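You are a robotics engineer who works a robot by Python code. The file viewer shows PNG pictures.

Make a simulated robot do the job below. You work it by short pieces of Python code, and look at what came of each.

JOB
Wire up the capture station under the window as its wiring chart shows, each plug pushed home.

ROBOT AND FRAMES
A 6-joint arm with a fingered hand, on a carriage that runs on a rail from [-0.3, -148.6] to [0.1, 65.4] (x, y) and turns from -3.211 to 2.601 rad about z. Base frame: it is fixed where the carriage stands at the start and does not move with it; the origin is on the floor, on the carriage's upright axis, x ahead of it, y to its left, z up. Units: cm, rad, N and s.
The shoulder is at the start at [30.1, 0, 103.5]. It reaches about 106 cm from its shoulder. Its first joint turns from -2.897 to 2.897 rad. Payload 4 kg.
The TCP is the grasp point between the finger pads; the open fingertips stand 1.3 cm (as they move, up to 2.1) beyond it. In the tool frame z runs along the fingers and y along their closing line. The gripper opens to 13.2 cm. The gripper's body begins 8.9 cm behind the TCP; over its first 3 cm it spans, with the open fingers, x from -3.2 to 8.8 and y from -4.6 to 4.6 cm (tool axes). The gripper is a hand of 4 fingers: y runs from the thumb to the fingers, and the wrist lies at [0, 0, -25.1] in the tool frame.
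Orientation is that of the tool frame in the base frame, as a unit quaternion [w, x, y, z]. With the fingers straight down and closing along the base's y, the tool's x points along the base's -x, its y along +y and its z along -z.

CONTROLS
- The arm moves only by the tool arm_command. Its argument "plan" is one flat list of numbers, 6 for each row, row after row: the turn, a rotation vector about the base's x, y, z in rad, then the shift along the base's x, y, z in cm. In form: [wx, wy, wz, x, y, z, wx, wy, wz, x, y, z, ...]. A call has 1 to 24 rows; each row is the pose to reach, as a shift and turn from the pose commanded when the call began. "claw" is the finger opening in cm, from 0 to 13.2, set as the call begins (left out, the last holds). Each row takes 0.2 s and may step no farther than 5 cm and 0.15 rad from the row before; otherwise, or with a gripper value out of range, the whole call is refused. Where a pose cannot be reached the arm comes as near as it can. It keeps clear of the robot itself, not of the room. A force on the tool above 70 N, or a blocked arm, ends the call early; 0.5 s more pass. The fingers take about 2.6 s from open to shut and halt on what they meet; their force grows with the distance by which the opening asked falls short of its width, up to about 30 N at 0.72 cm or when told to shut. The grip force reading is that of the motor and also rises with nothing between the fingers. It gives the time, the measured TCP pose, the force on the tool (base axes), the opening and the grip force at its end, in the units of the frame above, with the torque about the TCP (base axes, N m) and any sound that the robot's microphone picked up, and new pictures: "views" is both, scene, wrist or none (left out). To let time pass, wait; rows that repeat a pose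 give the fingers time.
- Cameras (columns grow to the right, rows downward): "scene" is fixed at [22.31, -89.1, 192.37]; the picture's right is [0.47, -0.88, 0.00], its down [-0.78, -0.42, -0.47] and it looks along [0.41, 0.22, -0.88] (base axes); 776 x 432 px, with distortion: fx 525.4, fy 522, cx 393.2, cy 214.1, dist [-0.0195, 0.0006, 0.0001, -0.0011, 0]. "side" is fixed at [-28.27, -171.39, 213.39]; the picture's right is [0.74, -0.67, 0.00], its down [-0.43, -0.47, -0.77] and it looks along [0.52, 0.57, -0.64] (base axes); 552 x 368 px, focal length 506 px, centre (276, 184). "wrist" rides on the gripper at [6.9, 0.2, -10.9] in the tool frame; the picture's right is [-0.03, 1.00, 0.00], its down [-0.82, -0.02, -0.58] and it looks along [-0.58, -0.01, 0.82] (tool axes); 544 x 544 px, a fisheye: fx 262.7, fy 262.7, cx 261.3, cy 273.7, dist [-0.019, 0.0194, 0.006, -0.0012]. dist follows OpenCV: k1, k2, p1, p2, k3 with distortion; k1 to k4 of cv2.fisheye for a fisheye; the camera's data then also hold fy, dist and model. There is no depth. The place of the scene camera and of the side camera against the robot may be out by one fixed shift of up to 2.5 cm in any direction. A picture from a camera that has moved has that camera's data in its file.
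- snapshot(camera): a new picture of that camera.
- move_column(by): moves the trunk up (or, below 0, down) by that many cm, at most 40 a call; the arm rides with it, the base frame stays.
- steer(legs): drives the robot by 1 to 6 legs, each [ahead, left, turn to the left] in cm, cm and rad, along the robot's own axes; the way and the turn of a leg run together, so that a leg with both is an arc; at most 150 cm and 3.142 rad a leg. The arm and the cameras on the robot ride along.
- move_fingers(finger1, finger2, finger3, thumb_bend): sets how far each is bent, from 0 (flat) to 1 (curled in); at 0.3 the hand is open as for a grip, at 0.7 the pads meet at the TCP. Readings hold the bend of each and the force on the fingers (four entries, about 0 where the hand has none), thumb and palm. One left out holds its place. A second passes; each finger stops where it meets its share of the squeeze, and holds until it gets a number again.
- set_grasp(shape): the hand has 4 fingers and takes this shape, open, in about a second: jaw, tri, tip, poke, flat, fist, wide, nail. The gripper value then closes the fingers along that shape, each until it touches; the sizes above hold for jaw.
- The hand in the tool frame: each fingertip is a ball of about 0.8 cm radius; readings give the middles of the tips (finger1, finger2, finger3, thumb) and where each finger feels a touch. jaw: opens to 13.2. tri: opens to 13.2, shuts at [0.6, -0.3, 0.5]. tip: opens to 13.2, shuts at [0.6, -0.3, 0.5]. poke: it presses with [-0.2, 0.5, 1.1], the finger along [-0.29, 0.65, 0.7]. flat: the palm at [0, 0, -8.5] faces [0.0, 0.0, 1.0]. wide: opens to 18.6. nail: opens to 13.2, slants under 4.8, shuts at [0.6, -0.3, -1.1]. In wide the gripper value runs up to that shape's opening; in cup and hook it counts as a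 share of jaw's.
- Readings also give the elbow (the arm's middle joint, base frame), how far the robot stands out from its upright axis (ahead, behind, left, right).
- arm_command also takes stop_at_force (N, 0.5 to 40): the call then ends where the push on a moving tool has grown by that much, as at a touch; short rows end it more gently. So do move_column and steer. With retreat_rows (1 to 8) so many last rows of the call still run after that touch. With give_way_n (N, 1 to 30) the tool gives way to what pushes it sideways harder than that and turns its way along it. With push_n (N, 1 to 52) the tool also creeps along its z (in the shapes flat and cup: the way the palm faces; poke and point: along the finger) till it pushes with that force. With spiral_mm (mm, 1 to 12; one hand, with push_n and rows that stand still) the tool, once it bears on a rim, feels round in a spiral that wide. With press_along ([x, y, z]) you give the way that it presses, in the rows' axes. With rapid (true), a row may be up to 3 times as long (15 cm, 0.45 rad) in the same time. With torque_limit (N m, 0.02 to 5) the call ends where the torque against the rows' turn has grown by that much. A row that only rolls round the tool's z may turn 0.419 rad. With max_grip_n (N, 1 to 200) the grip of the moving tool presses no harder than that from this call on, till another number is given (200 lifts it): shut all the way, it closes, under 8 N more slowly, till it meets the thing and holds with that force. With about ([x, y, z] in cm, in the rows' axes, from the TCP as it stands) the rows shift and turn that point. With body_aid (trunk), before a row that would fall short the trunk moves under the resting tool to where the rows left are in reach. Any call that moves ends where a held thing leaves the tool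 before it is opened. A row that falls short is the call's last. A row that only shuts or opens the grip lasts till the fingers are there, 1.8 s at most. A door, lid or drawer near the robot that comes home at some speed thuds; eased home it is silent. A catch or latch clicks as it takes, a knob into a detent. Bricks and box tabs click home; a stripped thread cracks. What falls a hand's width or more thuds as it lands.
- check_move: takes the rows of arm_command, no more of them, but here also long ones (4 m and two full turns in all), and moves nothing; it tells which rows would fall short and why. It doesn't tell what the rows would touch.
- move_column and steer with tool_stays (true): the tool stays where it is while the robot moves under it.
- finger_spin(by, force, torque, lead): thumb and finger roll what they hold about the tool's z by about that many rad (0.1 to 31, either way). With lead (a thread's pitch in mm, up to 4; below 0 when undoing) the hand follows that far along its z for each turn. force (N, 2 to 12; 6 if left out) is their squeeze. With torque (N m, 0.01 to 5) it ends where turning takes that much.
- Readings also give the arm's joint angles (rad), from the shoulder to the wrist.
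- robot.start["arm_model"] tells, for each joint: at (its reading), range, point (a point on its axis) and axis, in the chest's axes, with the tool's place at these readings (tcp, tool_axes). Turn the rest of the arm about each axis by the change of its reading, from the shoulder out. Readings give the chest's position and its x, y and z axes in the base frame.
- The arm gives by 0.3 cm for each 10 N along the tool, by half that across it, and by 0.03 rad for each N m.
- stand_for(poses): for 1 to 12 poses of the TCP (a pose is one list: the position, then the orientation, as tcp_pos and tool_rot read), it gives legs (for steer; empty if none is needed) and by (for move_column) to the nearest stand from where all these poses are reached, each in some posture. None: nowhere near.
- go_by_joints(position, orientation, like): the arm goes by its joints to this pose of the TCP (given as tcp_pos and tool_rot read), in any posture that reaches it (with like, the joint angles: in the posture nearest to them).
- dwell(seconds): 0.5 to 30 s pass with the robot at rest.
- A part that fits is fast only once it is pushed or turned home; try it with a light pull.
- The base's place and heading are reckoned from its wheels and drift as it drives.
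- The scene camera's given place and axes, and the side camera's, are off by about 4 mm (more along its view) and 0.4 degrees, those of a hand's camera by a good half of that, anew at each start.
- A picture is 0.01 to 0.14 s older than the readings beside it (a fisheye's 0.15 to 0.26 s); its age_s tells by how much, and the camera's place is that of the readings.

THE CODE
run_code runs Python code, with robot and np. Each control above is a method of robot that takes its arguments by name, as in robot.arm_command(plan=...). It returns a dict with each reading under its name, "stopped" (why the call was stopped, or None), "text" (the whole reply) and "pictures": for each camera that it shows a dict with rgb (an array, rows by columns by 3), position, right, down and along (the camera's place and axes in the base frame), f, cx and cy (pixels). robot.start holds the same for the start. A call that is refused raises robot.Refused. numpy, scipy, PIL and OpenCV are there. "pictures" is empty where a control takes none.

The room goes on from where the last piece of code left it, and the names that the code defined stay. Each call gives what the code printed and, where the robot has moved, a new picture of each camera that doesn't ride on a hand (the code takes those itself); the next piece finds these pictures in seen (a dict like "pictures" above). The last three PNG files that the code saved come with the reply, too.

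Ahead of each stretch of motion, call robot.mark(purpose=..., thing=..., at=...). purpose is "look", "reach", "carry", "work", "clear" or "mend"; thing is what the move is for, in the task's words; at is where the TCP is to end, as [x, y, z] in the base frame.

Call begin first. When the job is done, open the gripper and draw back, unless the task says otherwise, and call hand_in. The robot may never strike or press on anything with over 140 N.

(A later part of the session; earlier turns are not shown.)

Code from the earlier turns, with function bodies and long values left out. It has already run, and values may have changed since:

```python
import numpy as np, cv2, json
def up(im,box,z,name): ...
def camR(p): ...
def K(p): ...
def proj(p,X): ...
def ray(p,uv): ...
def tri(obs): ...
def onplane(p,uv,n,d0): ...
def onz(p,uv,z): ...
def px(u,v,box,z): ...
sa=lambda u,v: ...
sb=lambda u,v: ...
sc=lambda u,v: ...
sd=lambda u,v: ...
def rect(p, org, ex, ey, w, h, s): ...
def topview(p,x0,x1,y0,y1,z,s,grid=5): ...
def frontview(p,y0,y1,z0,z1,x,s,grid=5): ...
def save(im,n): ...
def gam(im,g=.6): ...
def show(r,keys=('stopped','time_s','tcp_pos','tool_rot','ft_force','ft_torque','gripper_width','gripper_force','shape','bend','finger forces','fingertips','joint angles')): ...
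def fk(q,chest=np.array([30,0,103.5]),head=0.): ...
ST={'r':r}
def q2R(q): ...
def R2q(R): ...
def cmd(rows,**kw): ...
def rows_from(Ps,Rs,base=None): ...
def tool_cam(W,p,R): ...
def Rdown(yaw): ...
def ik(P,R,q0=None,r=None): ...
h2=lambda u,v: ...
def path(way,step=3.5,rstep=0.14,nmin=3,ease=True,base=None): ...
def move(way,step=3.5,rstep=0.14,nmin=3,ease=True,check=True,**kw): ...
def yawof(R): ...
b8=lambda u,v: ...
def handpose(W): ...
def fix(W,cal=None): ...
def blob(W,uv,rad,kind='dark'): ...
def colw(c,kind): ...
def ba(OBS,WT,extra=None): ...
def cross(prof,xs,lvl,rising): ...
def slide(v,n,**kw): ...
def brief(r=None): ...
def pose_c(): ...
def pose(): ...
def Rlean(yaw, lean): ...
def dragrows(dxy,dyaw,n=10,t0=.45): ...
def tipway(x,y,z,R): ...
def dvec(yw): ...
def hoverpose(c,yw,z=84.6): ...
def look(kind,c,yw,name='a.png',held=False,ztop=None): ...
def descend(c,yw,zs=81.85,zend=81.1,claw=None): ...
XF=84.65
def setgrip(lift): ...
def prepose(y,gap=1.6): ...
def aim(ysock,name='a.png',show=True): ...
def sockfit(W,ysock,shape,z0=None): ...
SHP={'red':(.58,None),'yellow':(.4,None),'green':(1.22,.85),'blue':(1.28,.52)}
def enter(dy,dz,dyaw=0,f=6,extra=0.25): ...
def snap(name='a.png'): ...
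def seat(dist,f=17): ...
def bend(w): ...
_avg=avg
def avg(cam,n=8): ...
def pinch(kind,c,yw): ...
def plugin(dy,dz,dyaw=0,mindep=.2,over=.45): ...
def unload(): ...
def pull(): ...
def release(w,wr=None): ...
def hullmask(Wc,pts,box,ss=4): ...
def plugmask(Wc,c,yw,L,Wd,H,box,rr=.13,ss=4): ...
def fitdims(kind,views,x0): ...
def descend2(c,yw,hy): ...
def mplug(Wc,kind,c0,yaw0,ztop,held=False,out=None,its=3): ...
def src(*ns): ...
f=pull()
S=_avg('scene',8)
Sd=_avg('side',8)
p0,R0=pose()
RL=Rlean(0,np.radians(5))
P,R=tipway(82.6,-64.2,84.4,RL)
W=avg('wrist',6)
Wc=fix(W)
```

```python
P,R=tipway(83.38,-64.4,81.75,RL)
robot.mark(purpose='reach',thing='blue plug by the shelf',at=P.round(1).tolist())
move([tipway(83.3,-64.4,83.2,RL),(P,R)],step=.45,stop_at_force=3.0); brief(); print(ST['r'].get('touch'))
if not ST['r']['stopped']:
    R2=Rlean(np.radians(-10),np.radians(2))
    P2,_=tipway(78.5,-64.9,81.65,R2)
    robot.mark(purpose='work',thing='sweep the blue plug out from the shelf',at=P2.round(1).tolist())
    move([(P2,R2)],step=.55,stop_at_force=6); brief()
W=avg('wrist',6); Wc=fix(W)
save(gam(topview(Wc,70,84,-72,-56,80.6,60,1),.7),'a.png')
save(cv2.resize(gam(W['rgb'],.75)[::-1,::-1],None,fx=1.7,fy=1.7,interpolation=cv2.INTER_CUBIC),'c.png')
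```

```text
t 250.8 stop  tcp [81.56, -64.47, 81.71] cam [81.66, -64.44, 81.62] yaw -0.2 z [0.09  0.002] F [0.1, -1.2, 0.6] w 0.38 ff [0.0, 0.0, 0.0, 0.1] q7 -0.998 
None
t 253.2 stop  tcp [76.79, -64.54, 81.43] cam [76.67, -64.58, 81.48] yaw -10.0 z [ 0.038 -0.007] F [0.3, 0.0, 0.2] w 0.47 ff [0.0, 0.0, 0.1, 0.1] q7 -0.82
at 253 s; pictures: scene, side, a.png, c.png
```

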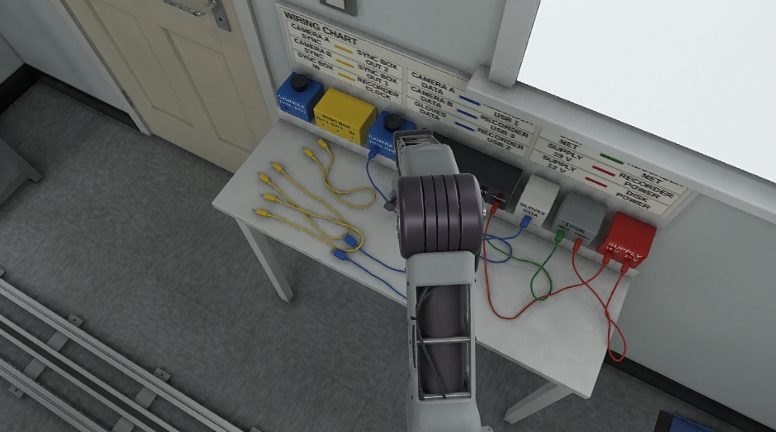

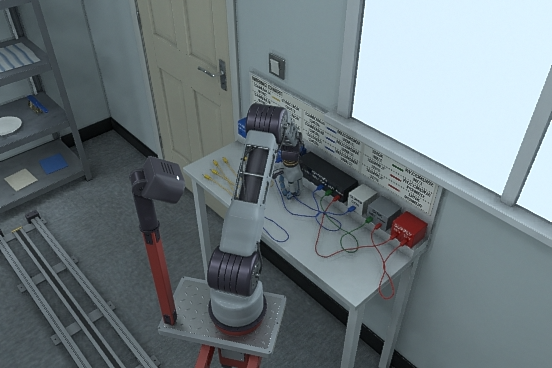

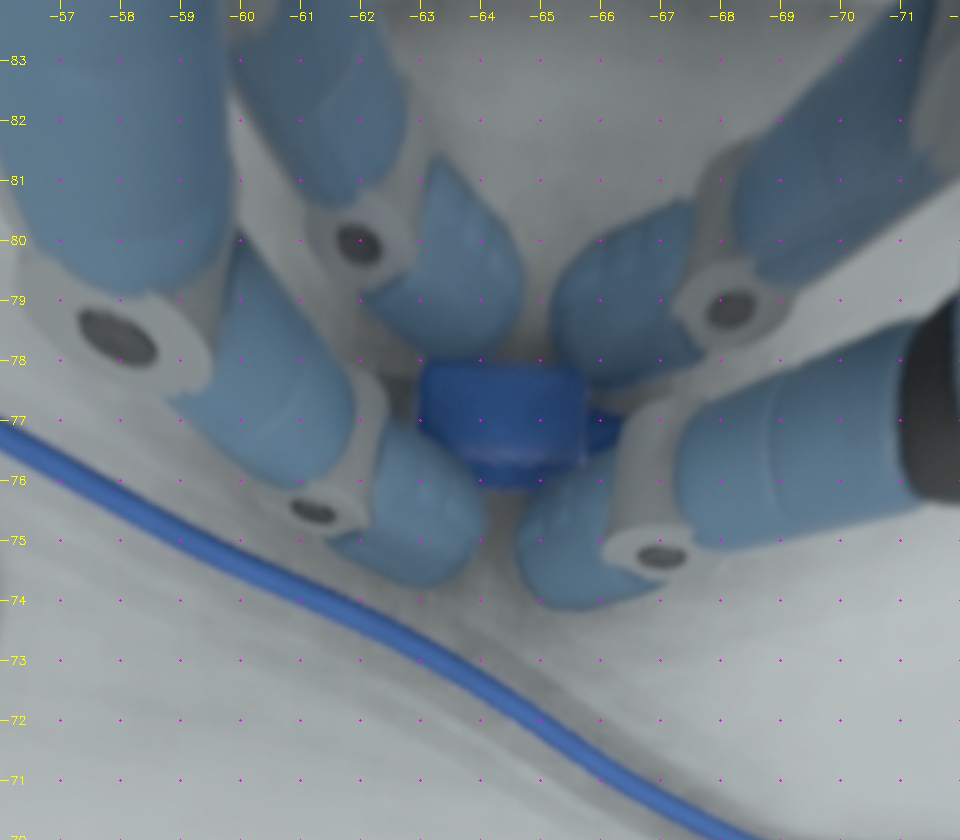

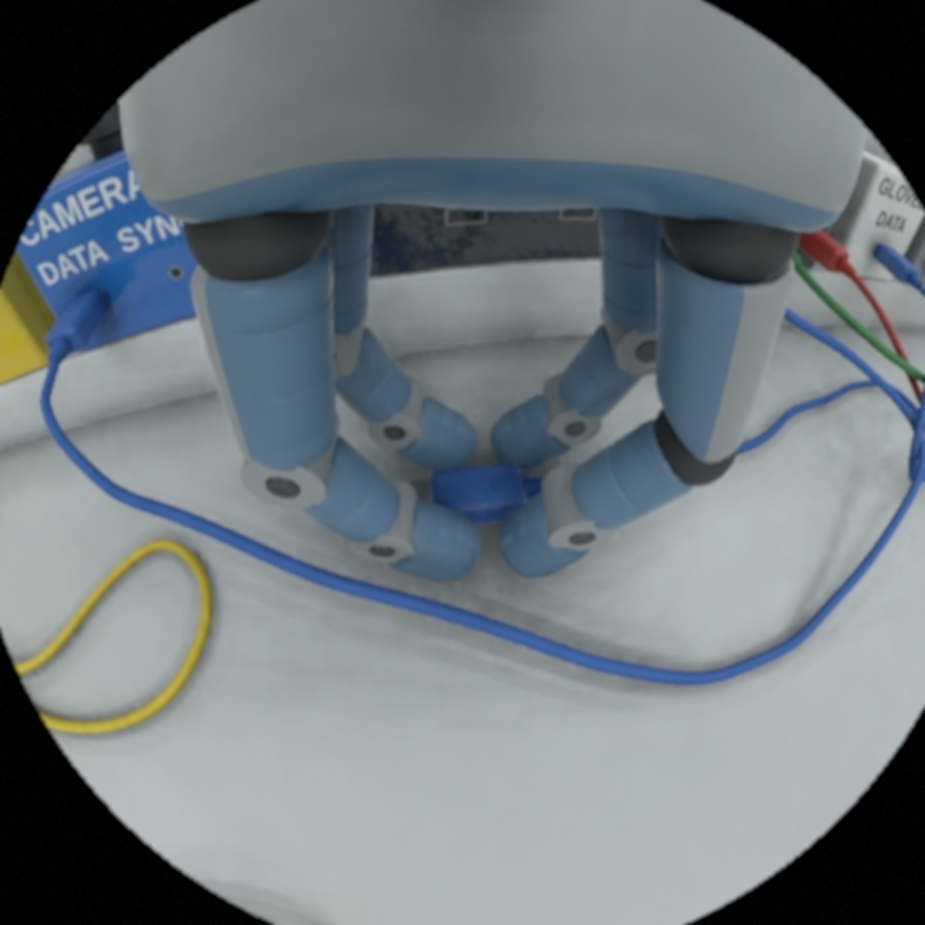

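```python
c=np.array([77.1,-64.35,80.88]); yw=np.radians(91)
P,R=hoverpose(c,yw,84.6); p0,R0=pose()
robot.mark(purpose='reach',thing='blue plug for USB 2',at=[P[0].round(1),P[1].round(1),81.5])
move([(p0+[.25,0,1.8],R0),(np.array([76.8,-65.3,85.0]),Rdown(np.radians(30))),(P,R)],step=1.5,claw=2.45); brief()
Wh,c,yw=look('blue',c,yw)
```

```text
t 257.7 stop  tcp [77.11, -66.55, 84.64] cam [77.16, -66.52, 84.61] yaw 90.5 z [-0.004  0.001] F [-0.9, 0.6, -0.2] w 2.5 ff [0.0, 0.0, 0.0, 0.1] q7 -2.649 
plug [ 76.74 -64.22  80.88] yaw 88.5 w [1.66, 1.67]
at 258 s; pictures: scene, side, a.png
```

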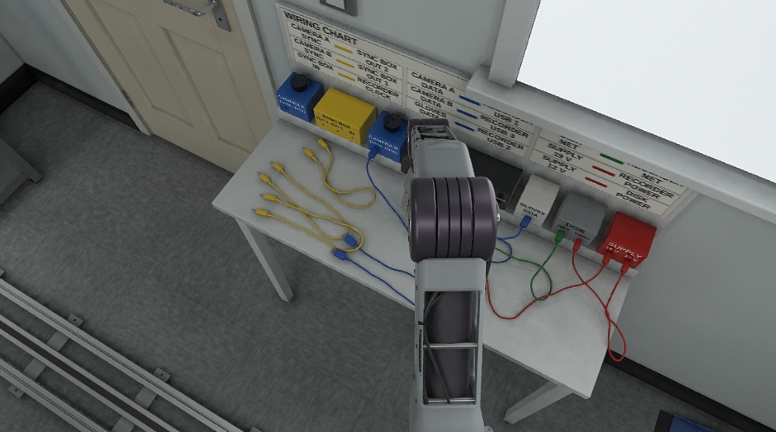

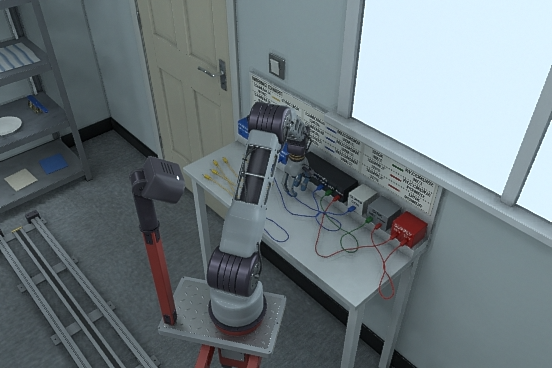

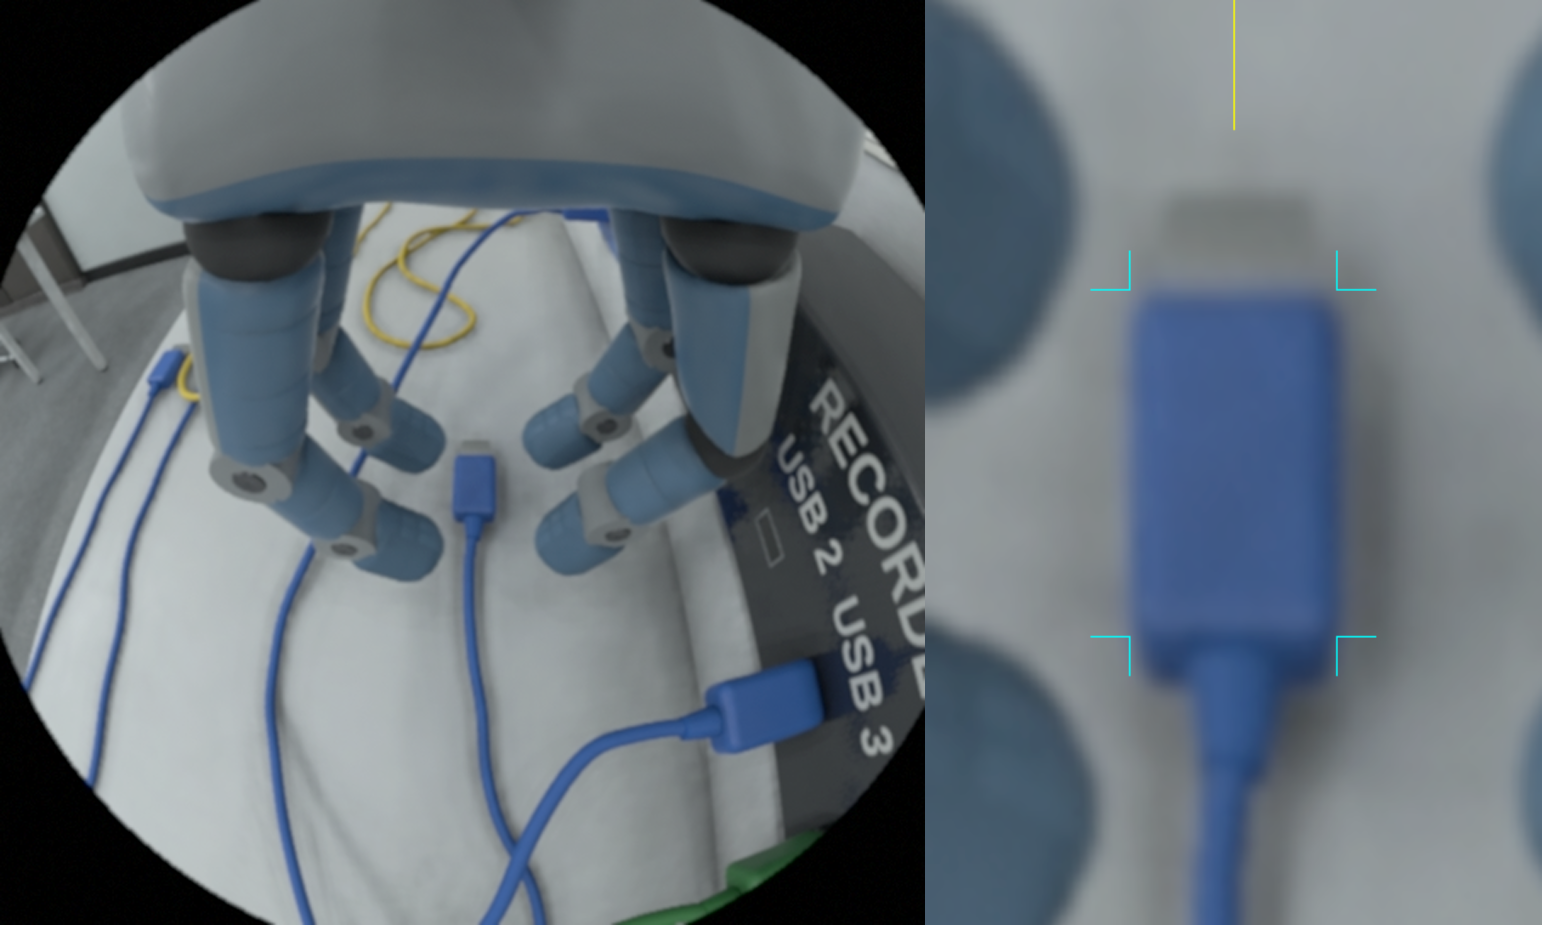

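```python
descend(c,yw); unload()
ok=pinch('blue',c,yw); print(ok)
```

```text
t 260.6 stop stopped in row 12: the force on the tool changed by as much  tcp [76.69, -66.35, 81.47] cam [76.7, -66.27, 81.44] yaw 88.7 z [ 0.007 -0.004] F [0.2, 0.8, -0.5] w 2.52 ff [0.0, 0.3, 0.0, 0.1] q7 -2.599 
touch None
t 261.5 stop  tcp [76.69, -66.35, 81.46] cam [76.69, -66.26, 81.43] yaw 88.7 z [ 0.007 -0.004] F [-0.14, 0.1, 0.26] w 2.55 ff [0.0, 8.9, 8.9, 0.0] q7 -2.599 
[[1.8, 1.99, 0.54], [-1.86, 1.45, 0.4], [-1.84, -1.4, 0.24], [1.74, -2.02, 0.47]] [None, [-1.87, 0.99, 0.38], [-1.76, -0.77, 0.29], None]
before [-2.19 -0.09  0.57] dyaw -1.0 after [-2.35  0.01  0.57] dyaw -0.4 [1.62, 1.63]
zpick 81.45 lift 0.18
grip [-2.19  0.01  0.38] zaxis 0.83 dyaw -0.5
True
at 262 s; pictures: scene, side, c.png
```

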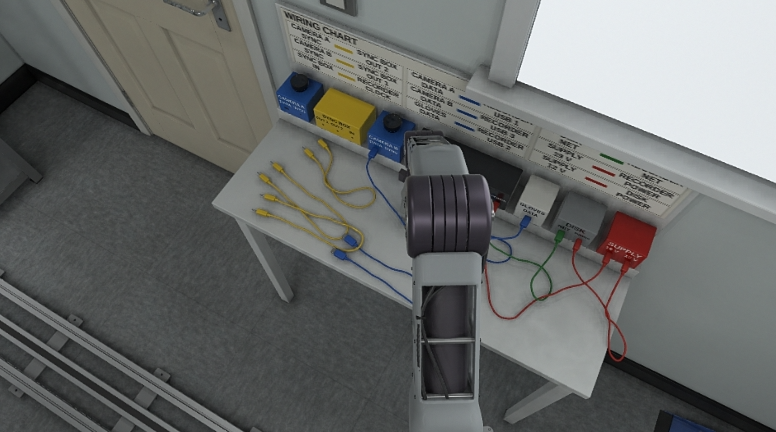

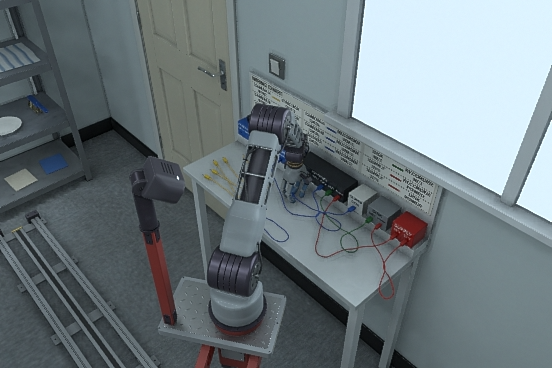

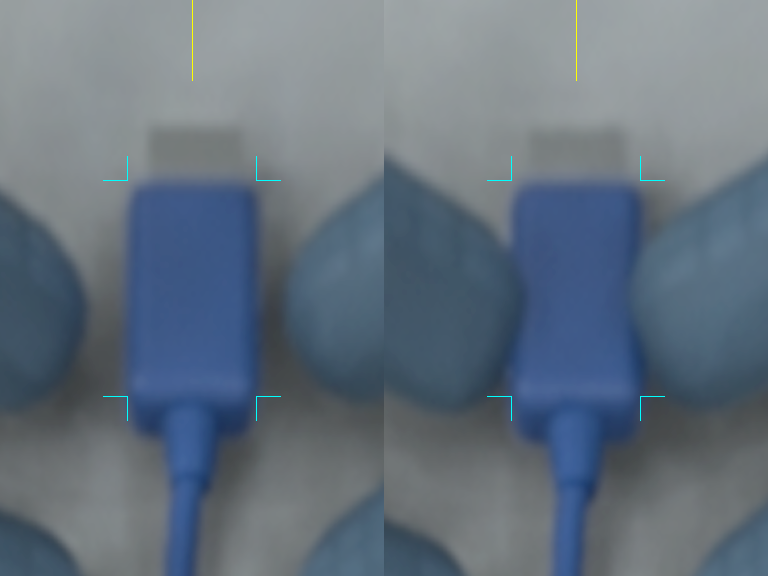

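```python
P,R=prepose(-69.7,1.8); p0,R0=pose()
robot.mark(purpose='carry',thing='blue plug to RECORDER USB 2',at=P.round(1).tolist())
move([(p0+[0,0,2.5],R0),(np.array([76.0,-67.8,87.0]),Rdown(np.radians(50))),(np.array([76.6,-69.5,87.3]),Rdown(np.radians(8))),(P,R)],step=1.6); brief()
W=aim(-69.7); ys,zs=sockfit(W,-69.7,SHP['blue'])
```

```text
t 265.7 stop  tcp [78.26, -69.85, 86.88] cam [78.43, -69.77, 86.97] yaw 0.5 z [-0.004 -0.002] F [-0.3, 0.1, -0.1] w 2.55 ff [0.1, 8.9, 8.9, 0.0] q7 -1.129 
in tool [-2.22 -0.01  0.39] was [-2.19  0.01  0.38] plug yaw 0.2 [1.57, 1.6]
tip [ 82.98 -69.8   86.1 ] hand [ 78.34 -69.81  86.93] [ 78.34 -69.81  86.93]
socket y -69.84 z(on XF) 86.46 score 378
at 266 s; pictures: scene, side, a.png, b.png
```

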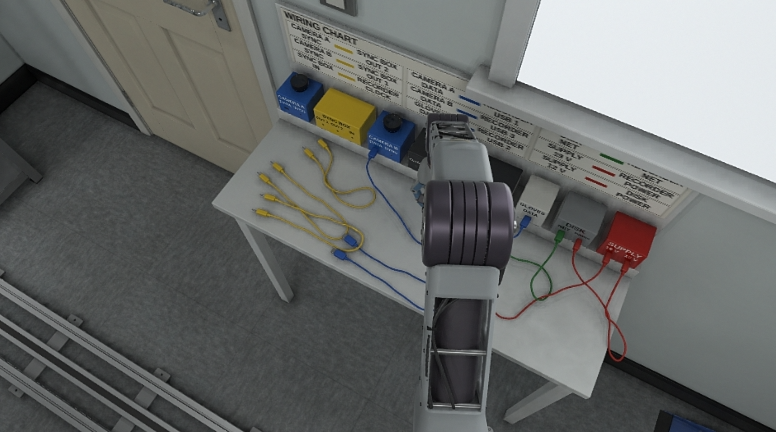

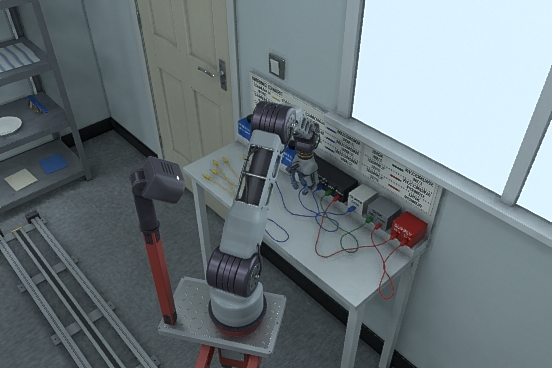

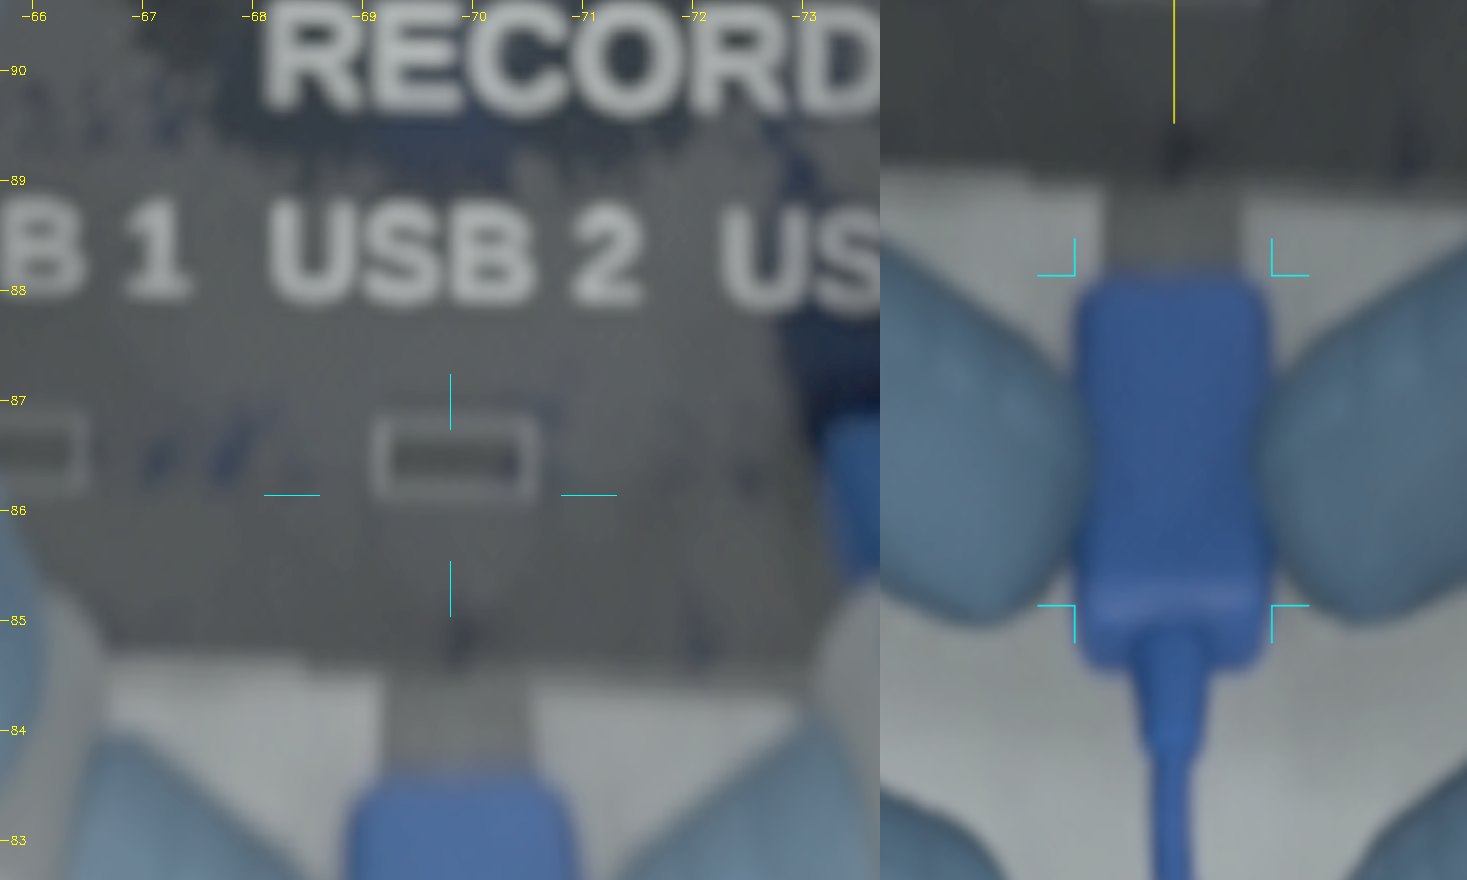

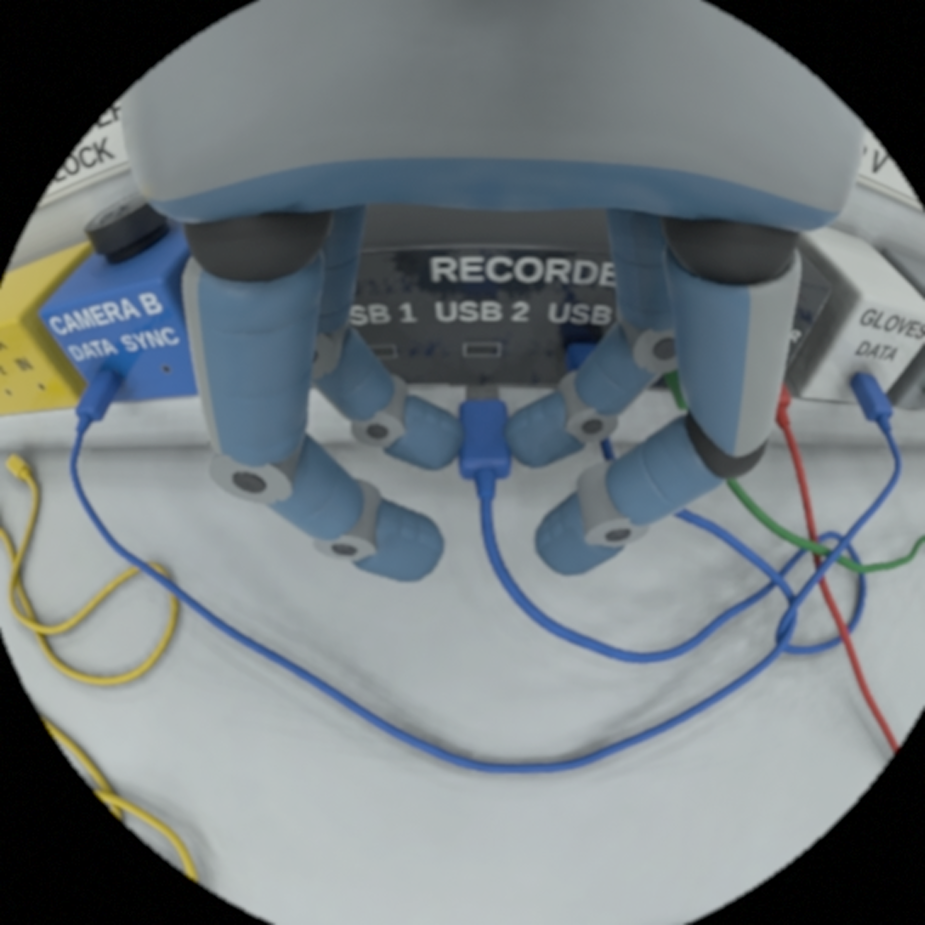

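```python
robot.mark(purpose='work',thing='blue plug into RECORDER USB 2',at=[81.1,-69.85,87.0])
dep=enter(-0.04,0.12,0)
W=snap('a.png')
if dep>.35 and not ST['r'].get('heard'):
    r=slide([1.07-dep+.55,0,-.15],10,stop_at_force=16); brief(); W=snap('b.png')
if ST['r'].get('heard'):
    f=pull()
```

```text
t 269.1 stop stopped in row 15: the force on the tool changed by as much  tcp [80.71, -69.78, 87.12] cam [80.75, -69.84, 87.1] yaw 0.6 z [-0.002 -0.   ] F [-1.8, 0.8, 0.3] w 2.55 ff [0.1, 9.8, 9.0, 0.0] q7 -1.15 
gap was 1.67 depth 0.72 of 1.07
t 271.4 stop  tcp [81.22, -69.7, 86.95] cam [81.3, -69.67, 87.01] yaw 0.2 z [-0.     0.002] F [-9.4, 0.5, 1.5] w 2.55 ff [0.0, 10.2, 9.1, 0.0] q7 -1.15 HEARD snap
t 272.3 stop  tcp [81.02, -69.77, 87.05] cam [81.11, -69.8, 86.88] yaw 0.3 z [0.004 0.004] F [2.13, 2.41, -1.18] w 2.55 ff [0.0, 10.4, 8.9, 0.1] q7 -1.148
at 272 s; pictures: scene, side, a.png, b.png
```

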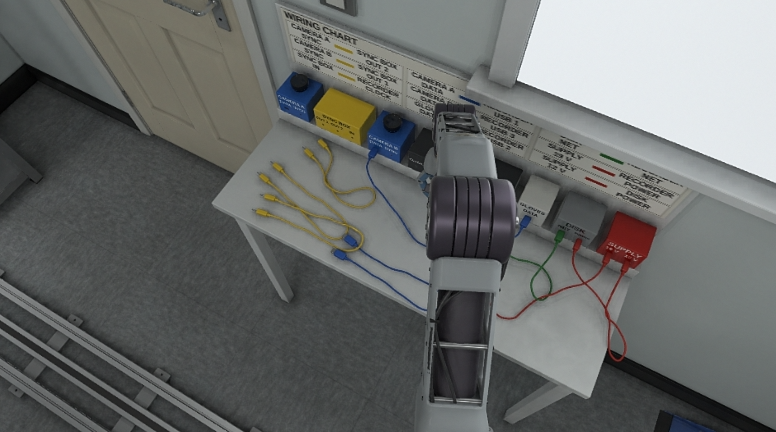

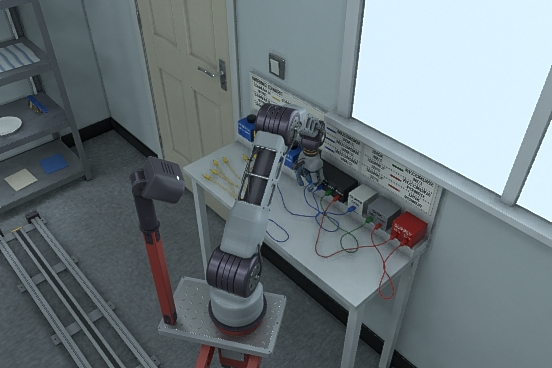

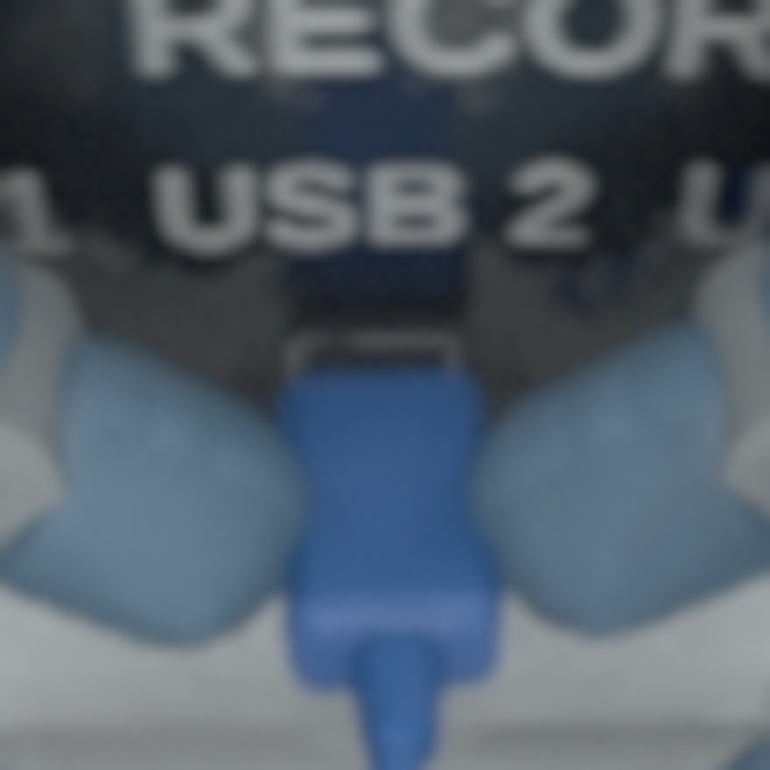

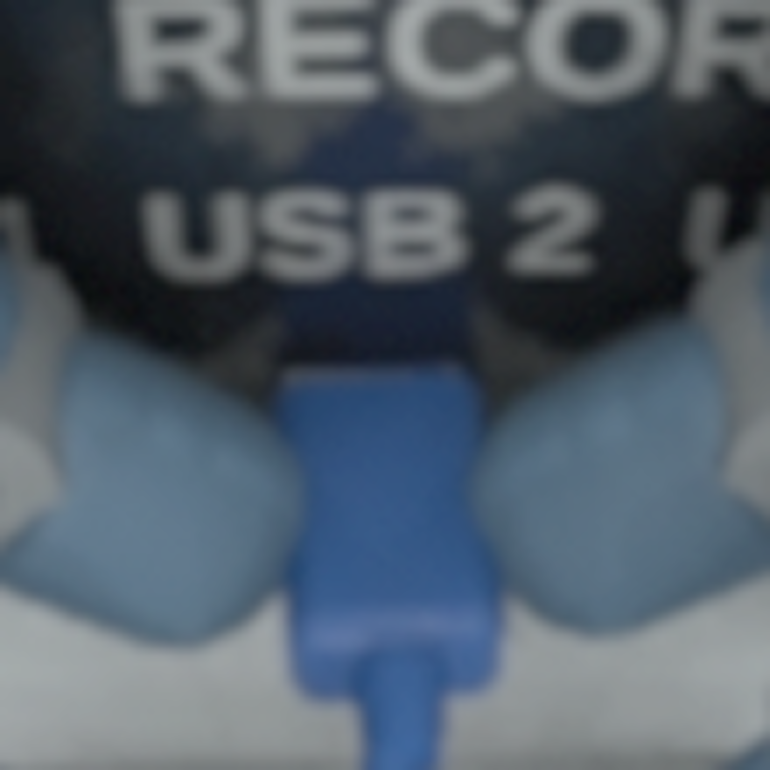

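```python
robot.mark(purpose='clear',thing='blue plug in RECORDER USB 2',at=[81,-69.8,87])
release(2.05)
S=_avg('scene',10); Sd=_avg('side',10)
save(gam(topview(S,50,90,-66,-16,83.3,24),.75),'a.png')
save(gam(topview(Sd,50,90,-66,-16,83.3,24),.75),'b.png')
save(gam(topview(S,70,90,-48,-22,83.3,45,1),.75),'c.png')
```

```text
t 273.6 stop  tcp [80.93, -69.78, 87.06] cam [81.14, -69.89, 86.92] yaw 0.2 z [0.002 0.002] F [0.85, 0.17, -0.13] w 2.55 ff [0.1, 0.0, 0.1, 0.0] q7 -1.145 
[[1.8, 1.99, 0.54], [-1.79, 2.02, 0.48], [-1.76, -1.75, 0.5], [1.74, -2.02, 0.47]]
at 274 s; pictures: scene, side, a.png, b.png, c.png
```

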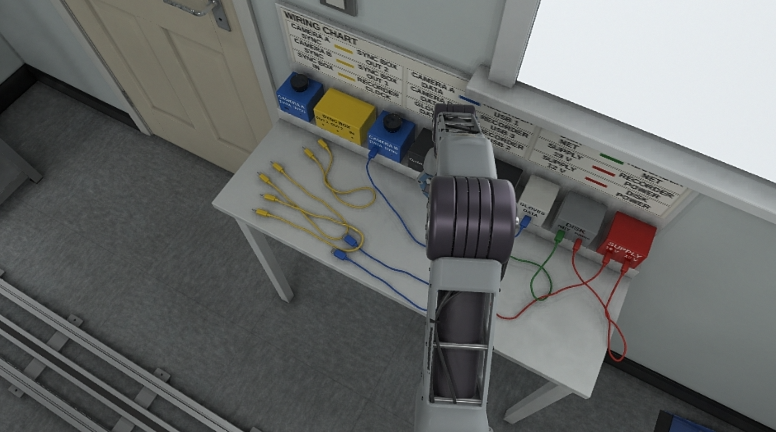

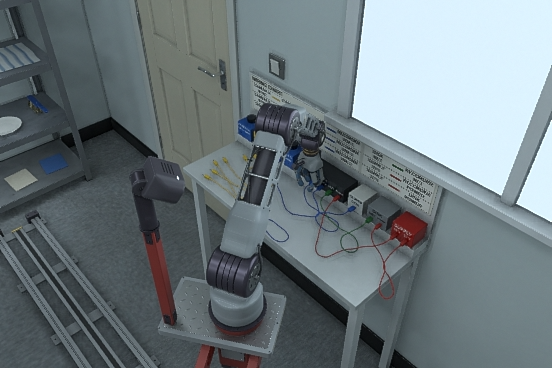

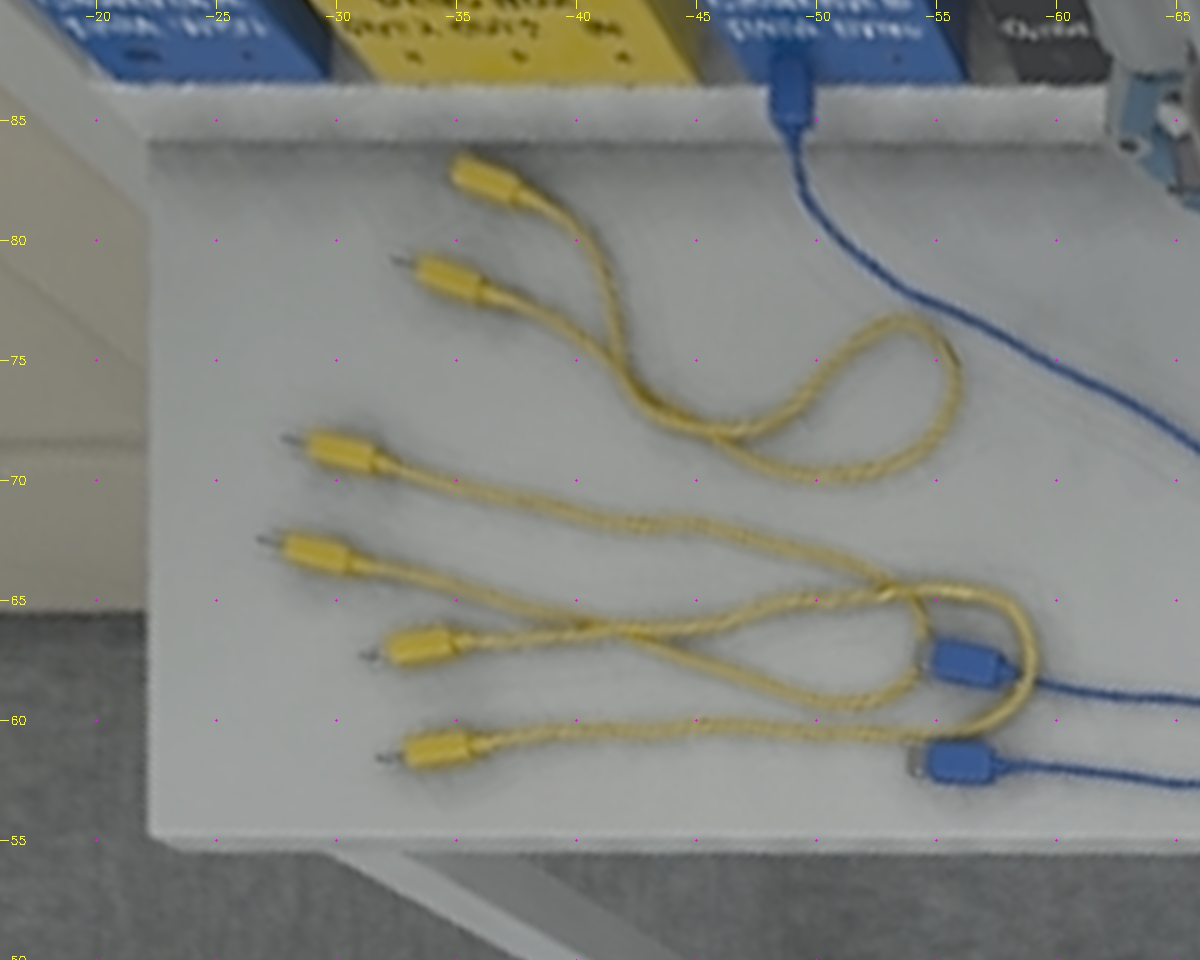

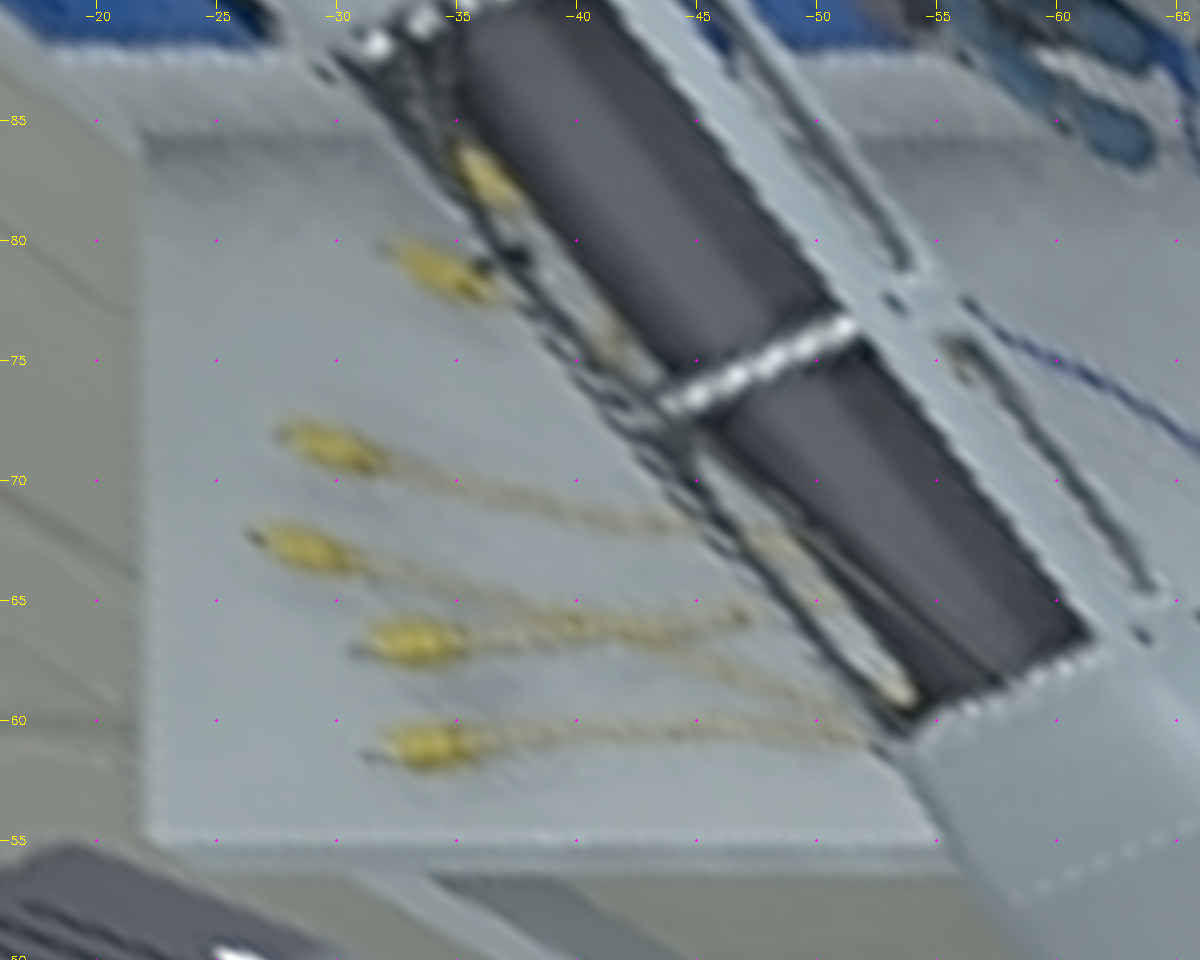

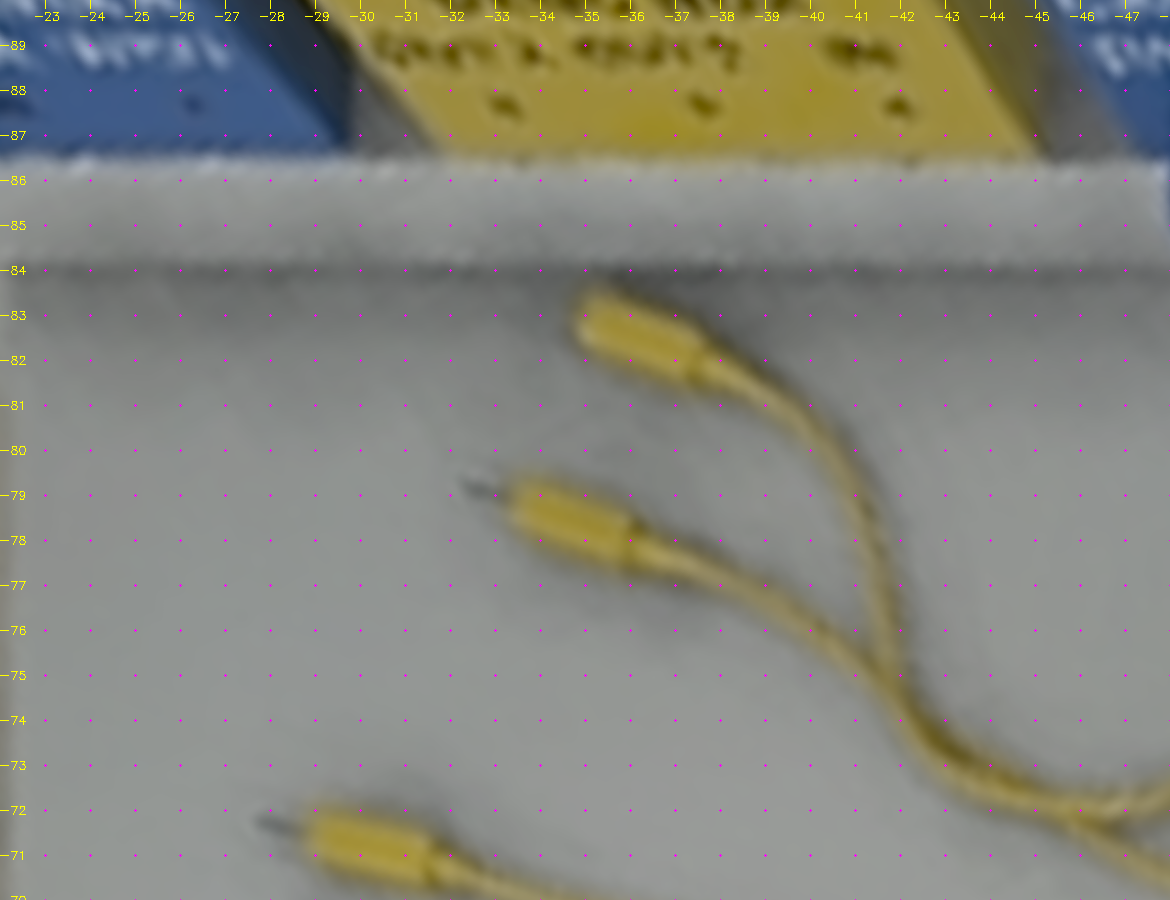

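```python
p0,R0=pose()
robot.mark(purpose='clear',thing='blue plug in RECORDER USB 2',at=[77.5,-69,90.8])
move([(p0+[-.3,0,2],R0),(p0+[-3.5,.8,3.8],R0)],step=2.0,nmin=3); brief()
Wpre=avg('wrist',8)
robot.mark(purpose='reach',thing='yellow plug nearest the devices',at=[77.5,-45,90.8])
d=24.
r=robot.steer(legs=[[d*np.sin(.598),d*np.cos(.598),0]]); ST['r']=r; print(r['text'][:1500]); brief()
Wpost=avg('wrist',8)
save(gam(frontview(fix(Wpre),-85,-40,79,93,XF,28,1),.6),'a.png')
save(gam(frontview(fix(Wpost),-66,-21,79,93,XF,28,1),.6),'b.png')
save(cv2.resize(gam(Wpost['rgb'],.75)[::-1,::-1],None,fx=1.7,fy=1.7,interpolation=cv2.INTER_CUBIC),'c.png')
```

```text
t 274.7 stop  tcp [77.51, -69.1, 90.84] cam [77.6, -69.09, 90.68] yaw 0.2 z [0.004 0.002] F [-0.3, 0.0, -0.7] w 2.55 ff [0.0, 0.1, 0.0, 0.0] q7 -1.108 
time_s: 276.5
tcp_pos: [77.34, -44.83, 90.72]
tool_rot: [0.002, -0.003, 1.0, 0.001]
ft_force: [0.0, 0.2, 0.3]
ft_torque: [0.0, 0.03, -0.03]
gripper_width: 2.55
gripper_force: 0.0
shape: fingers
bend: [0.63, 0.63, 0.63, 0.62]
finger forces: [0.1, 0.1, 0.0, 0.0, 0.1, 0.1]
fingertips: [[1.8, 1.99, 0.54], [-1.79, 2.02, 0.48], [-1.79, -1.94, 0.48], [1.74, -2.02, 0.47]]
joint angles: [0.129, 0.597, 0.0, 1.649, 0.0, 0.892, -1.108]
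elbow: [48.93, -59.42, 136.11]
trunk travel left (down, up): [-35.0, 27.8]
robot x, y, heading: [-0.15, -88.77, 0.596]
stands out: [110.8, 57.7, 153.4, 75.9]
chest position: [24.7, -71.68, 103.42]
chest axes: [[0.8261, 0.5636, 0.0], [-0.5636, 0.8261, 0.0], [0.0, 0.0, 1.0]]
t 276.5 stop  tcp [77.34, -44.83, 90.72] cam [77.46, -45.02, 90.71] yaw 0.3 z [0.004 0.002] F [0.0, 0.2, 0.3] w 2.55 ff [0.1, 0.1, 0.0, 0.0] q7 -1.108
at 277 s; pictures: scene, side, a.png, b.png, c.png
```

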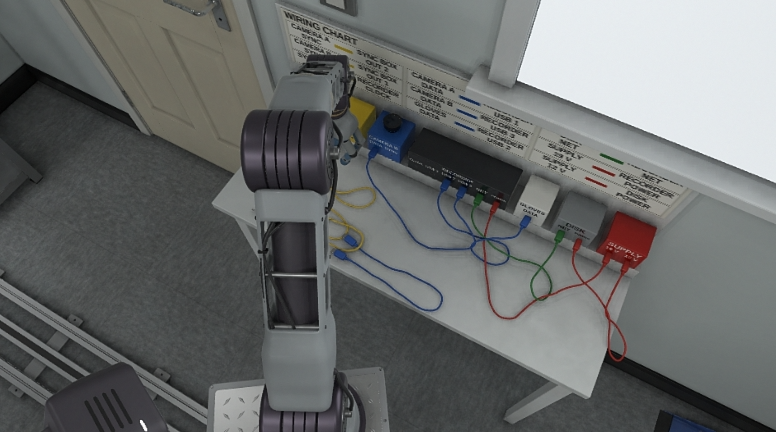

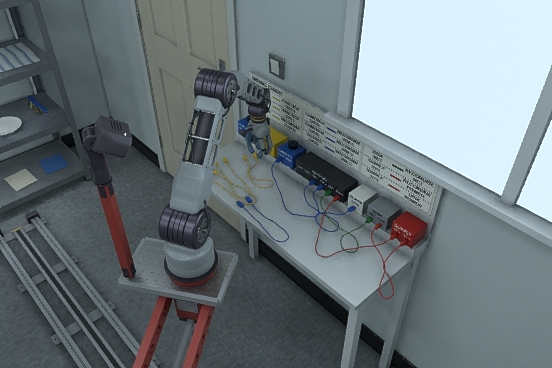

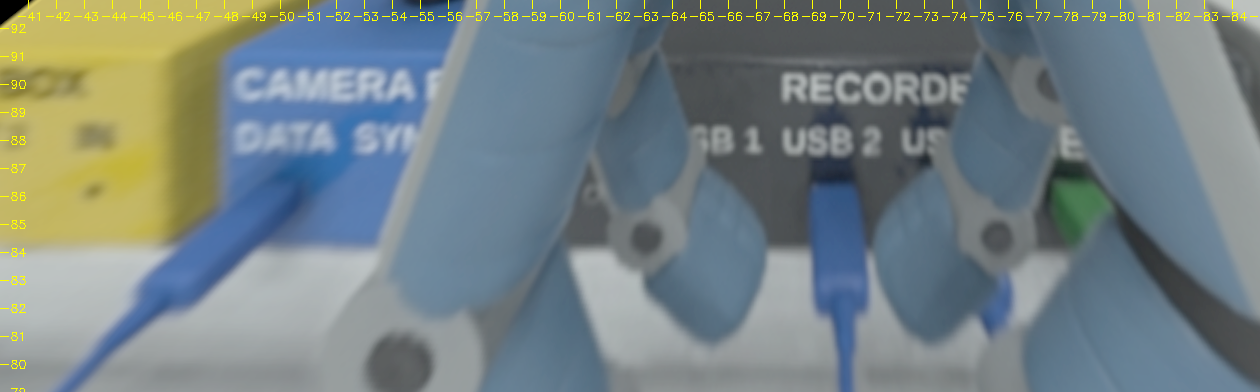

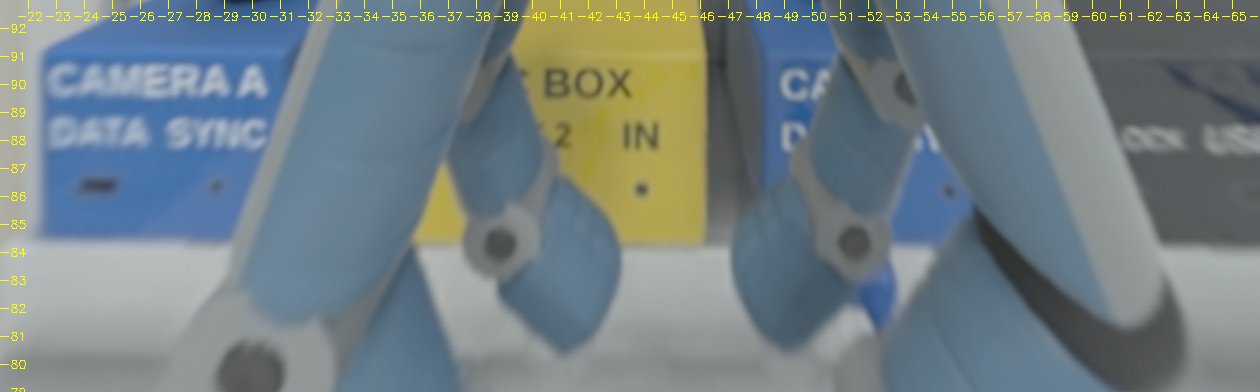

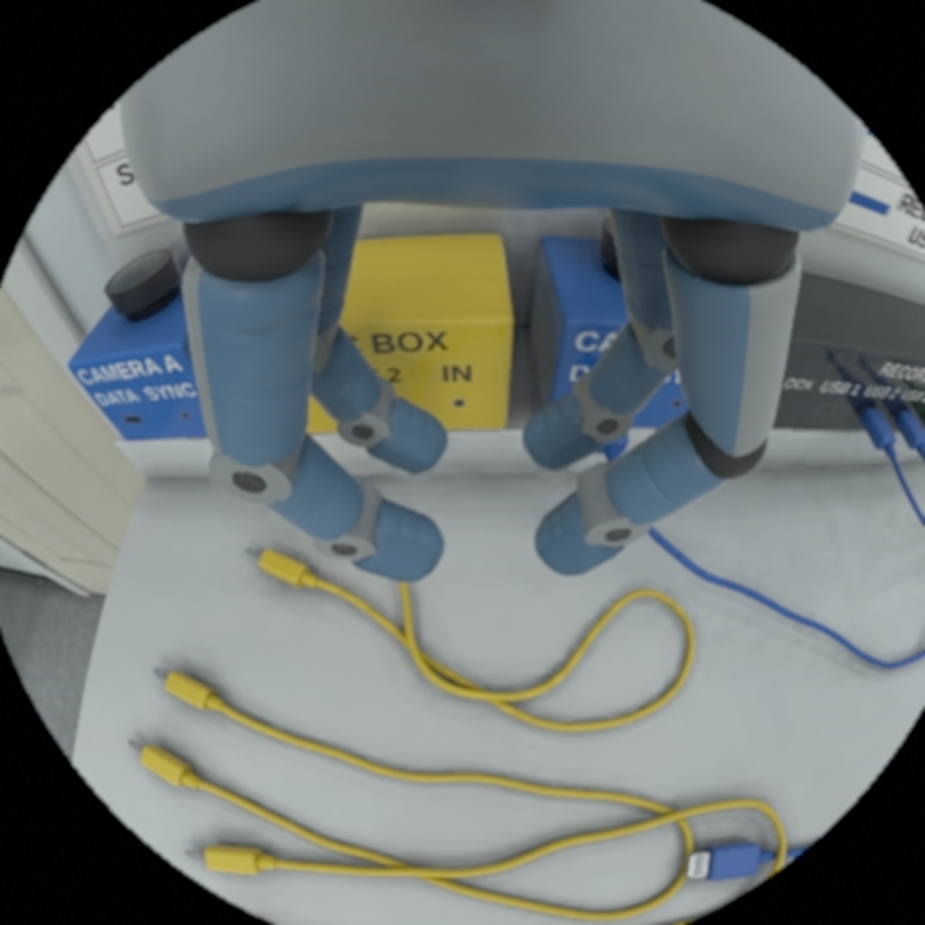

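```python
BACK=2.25
out=[]; c,yw,ws=mplug(fix(Wpost),'yellow',[78.5,-34.1],np.radians(72),81.0,out=out); print(c,np.degrees(yw),ws)
save(out[0],'b.png')
if np.linalg.norm(c[:2]-[78.5,-34.1])>.9 or abs(np.degrees(yw)-72)>8: c,yw=np.array([78.5,-34.1,81.2]),np.radians(72)
P,R=hoverpose(c,yw,84.6); p0,R0=pose()
robot.mark(purpose='reach',thing='yellow plug for RECORDER CLOCK',at=[P[0].round(1),P[1].round(1),81.4])
move([(np.array([77.2,-37.5,87.5]),Rdown(yw*.8)),(P,R)],step=2.5,claw=2.0); brief()
Wh,c,yw=look('yellow',c,yw)
```

```text
[ 78.47336072 -34.16423342  81.        ] 69.53024798039718 (np.float64(1.16), np.float64(1.21))
t 279.1 stop  tcp [77.55, -36.17, 84.71] cam [77.76, -36.22, 84.6] yaw 69.6 z [-0.002 -0.004] F [0.8, -0.3, -0.1] w 2.09 ff [0.1, 0.0, 0.0, 0.0] q7 -2.196 
plug [ 78.39 -34.11  81.2 ] yaw 70.4 w [1.12, 1.11]
at 279 s; pictures: scene, side, b.png, a.png
```

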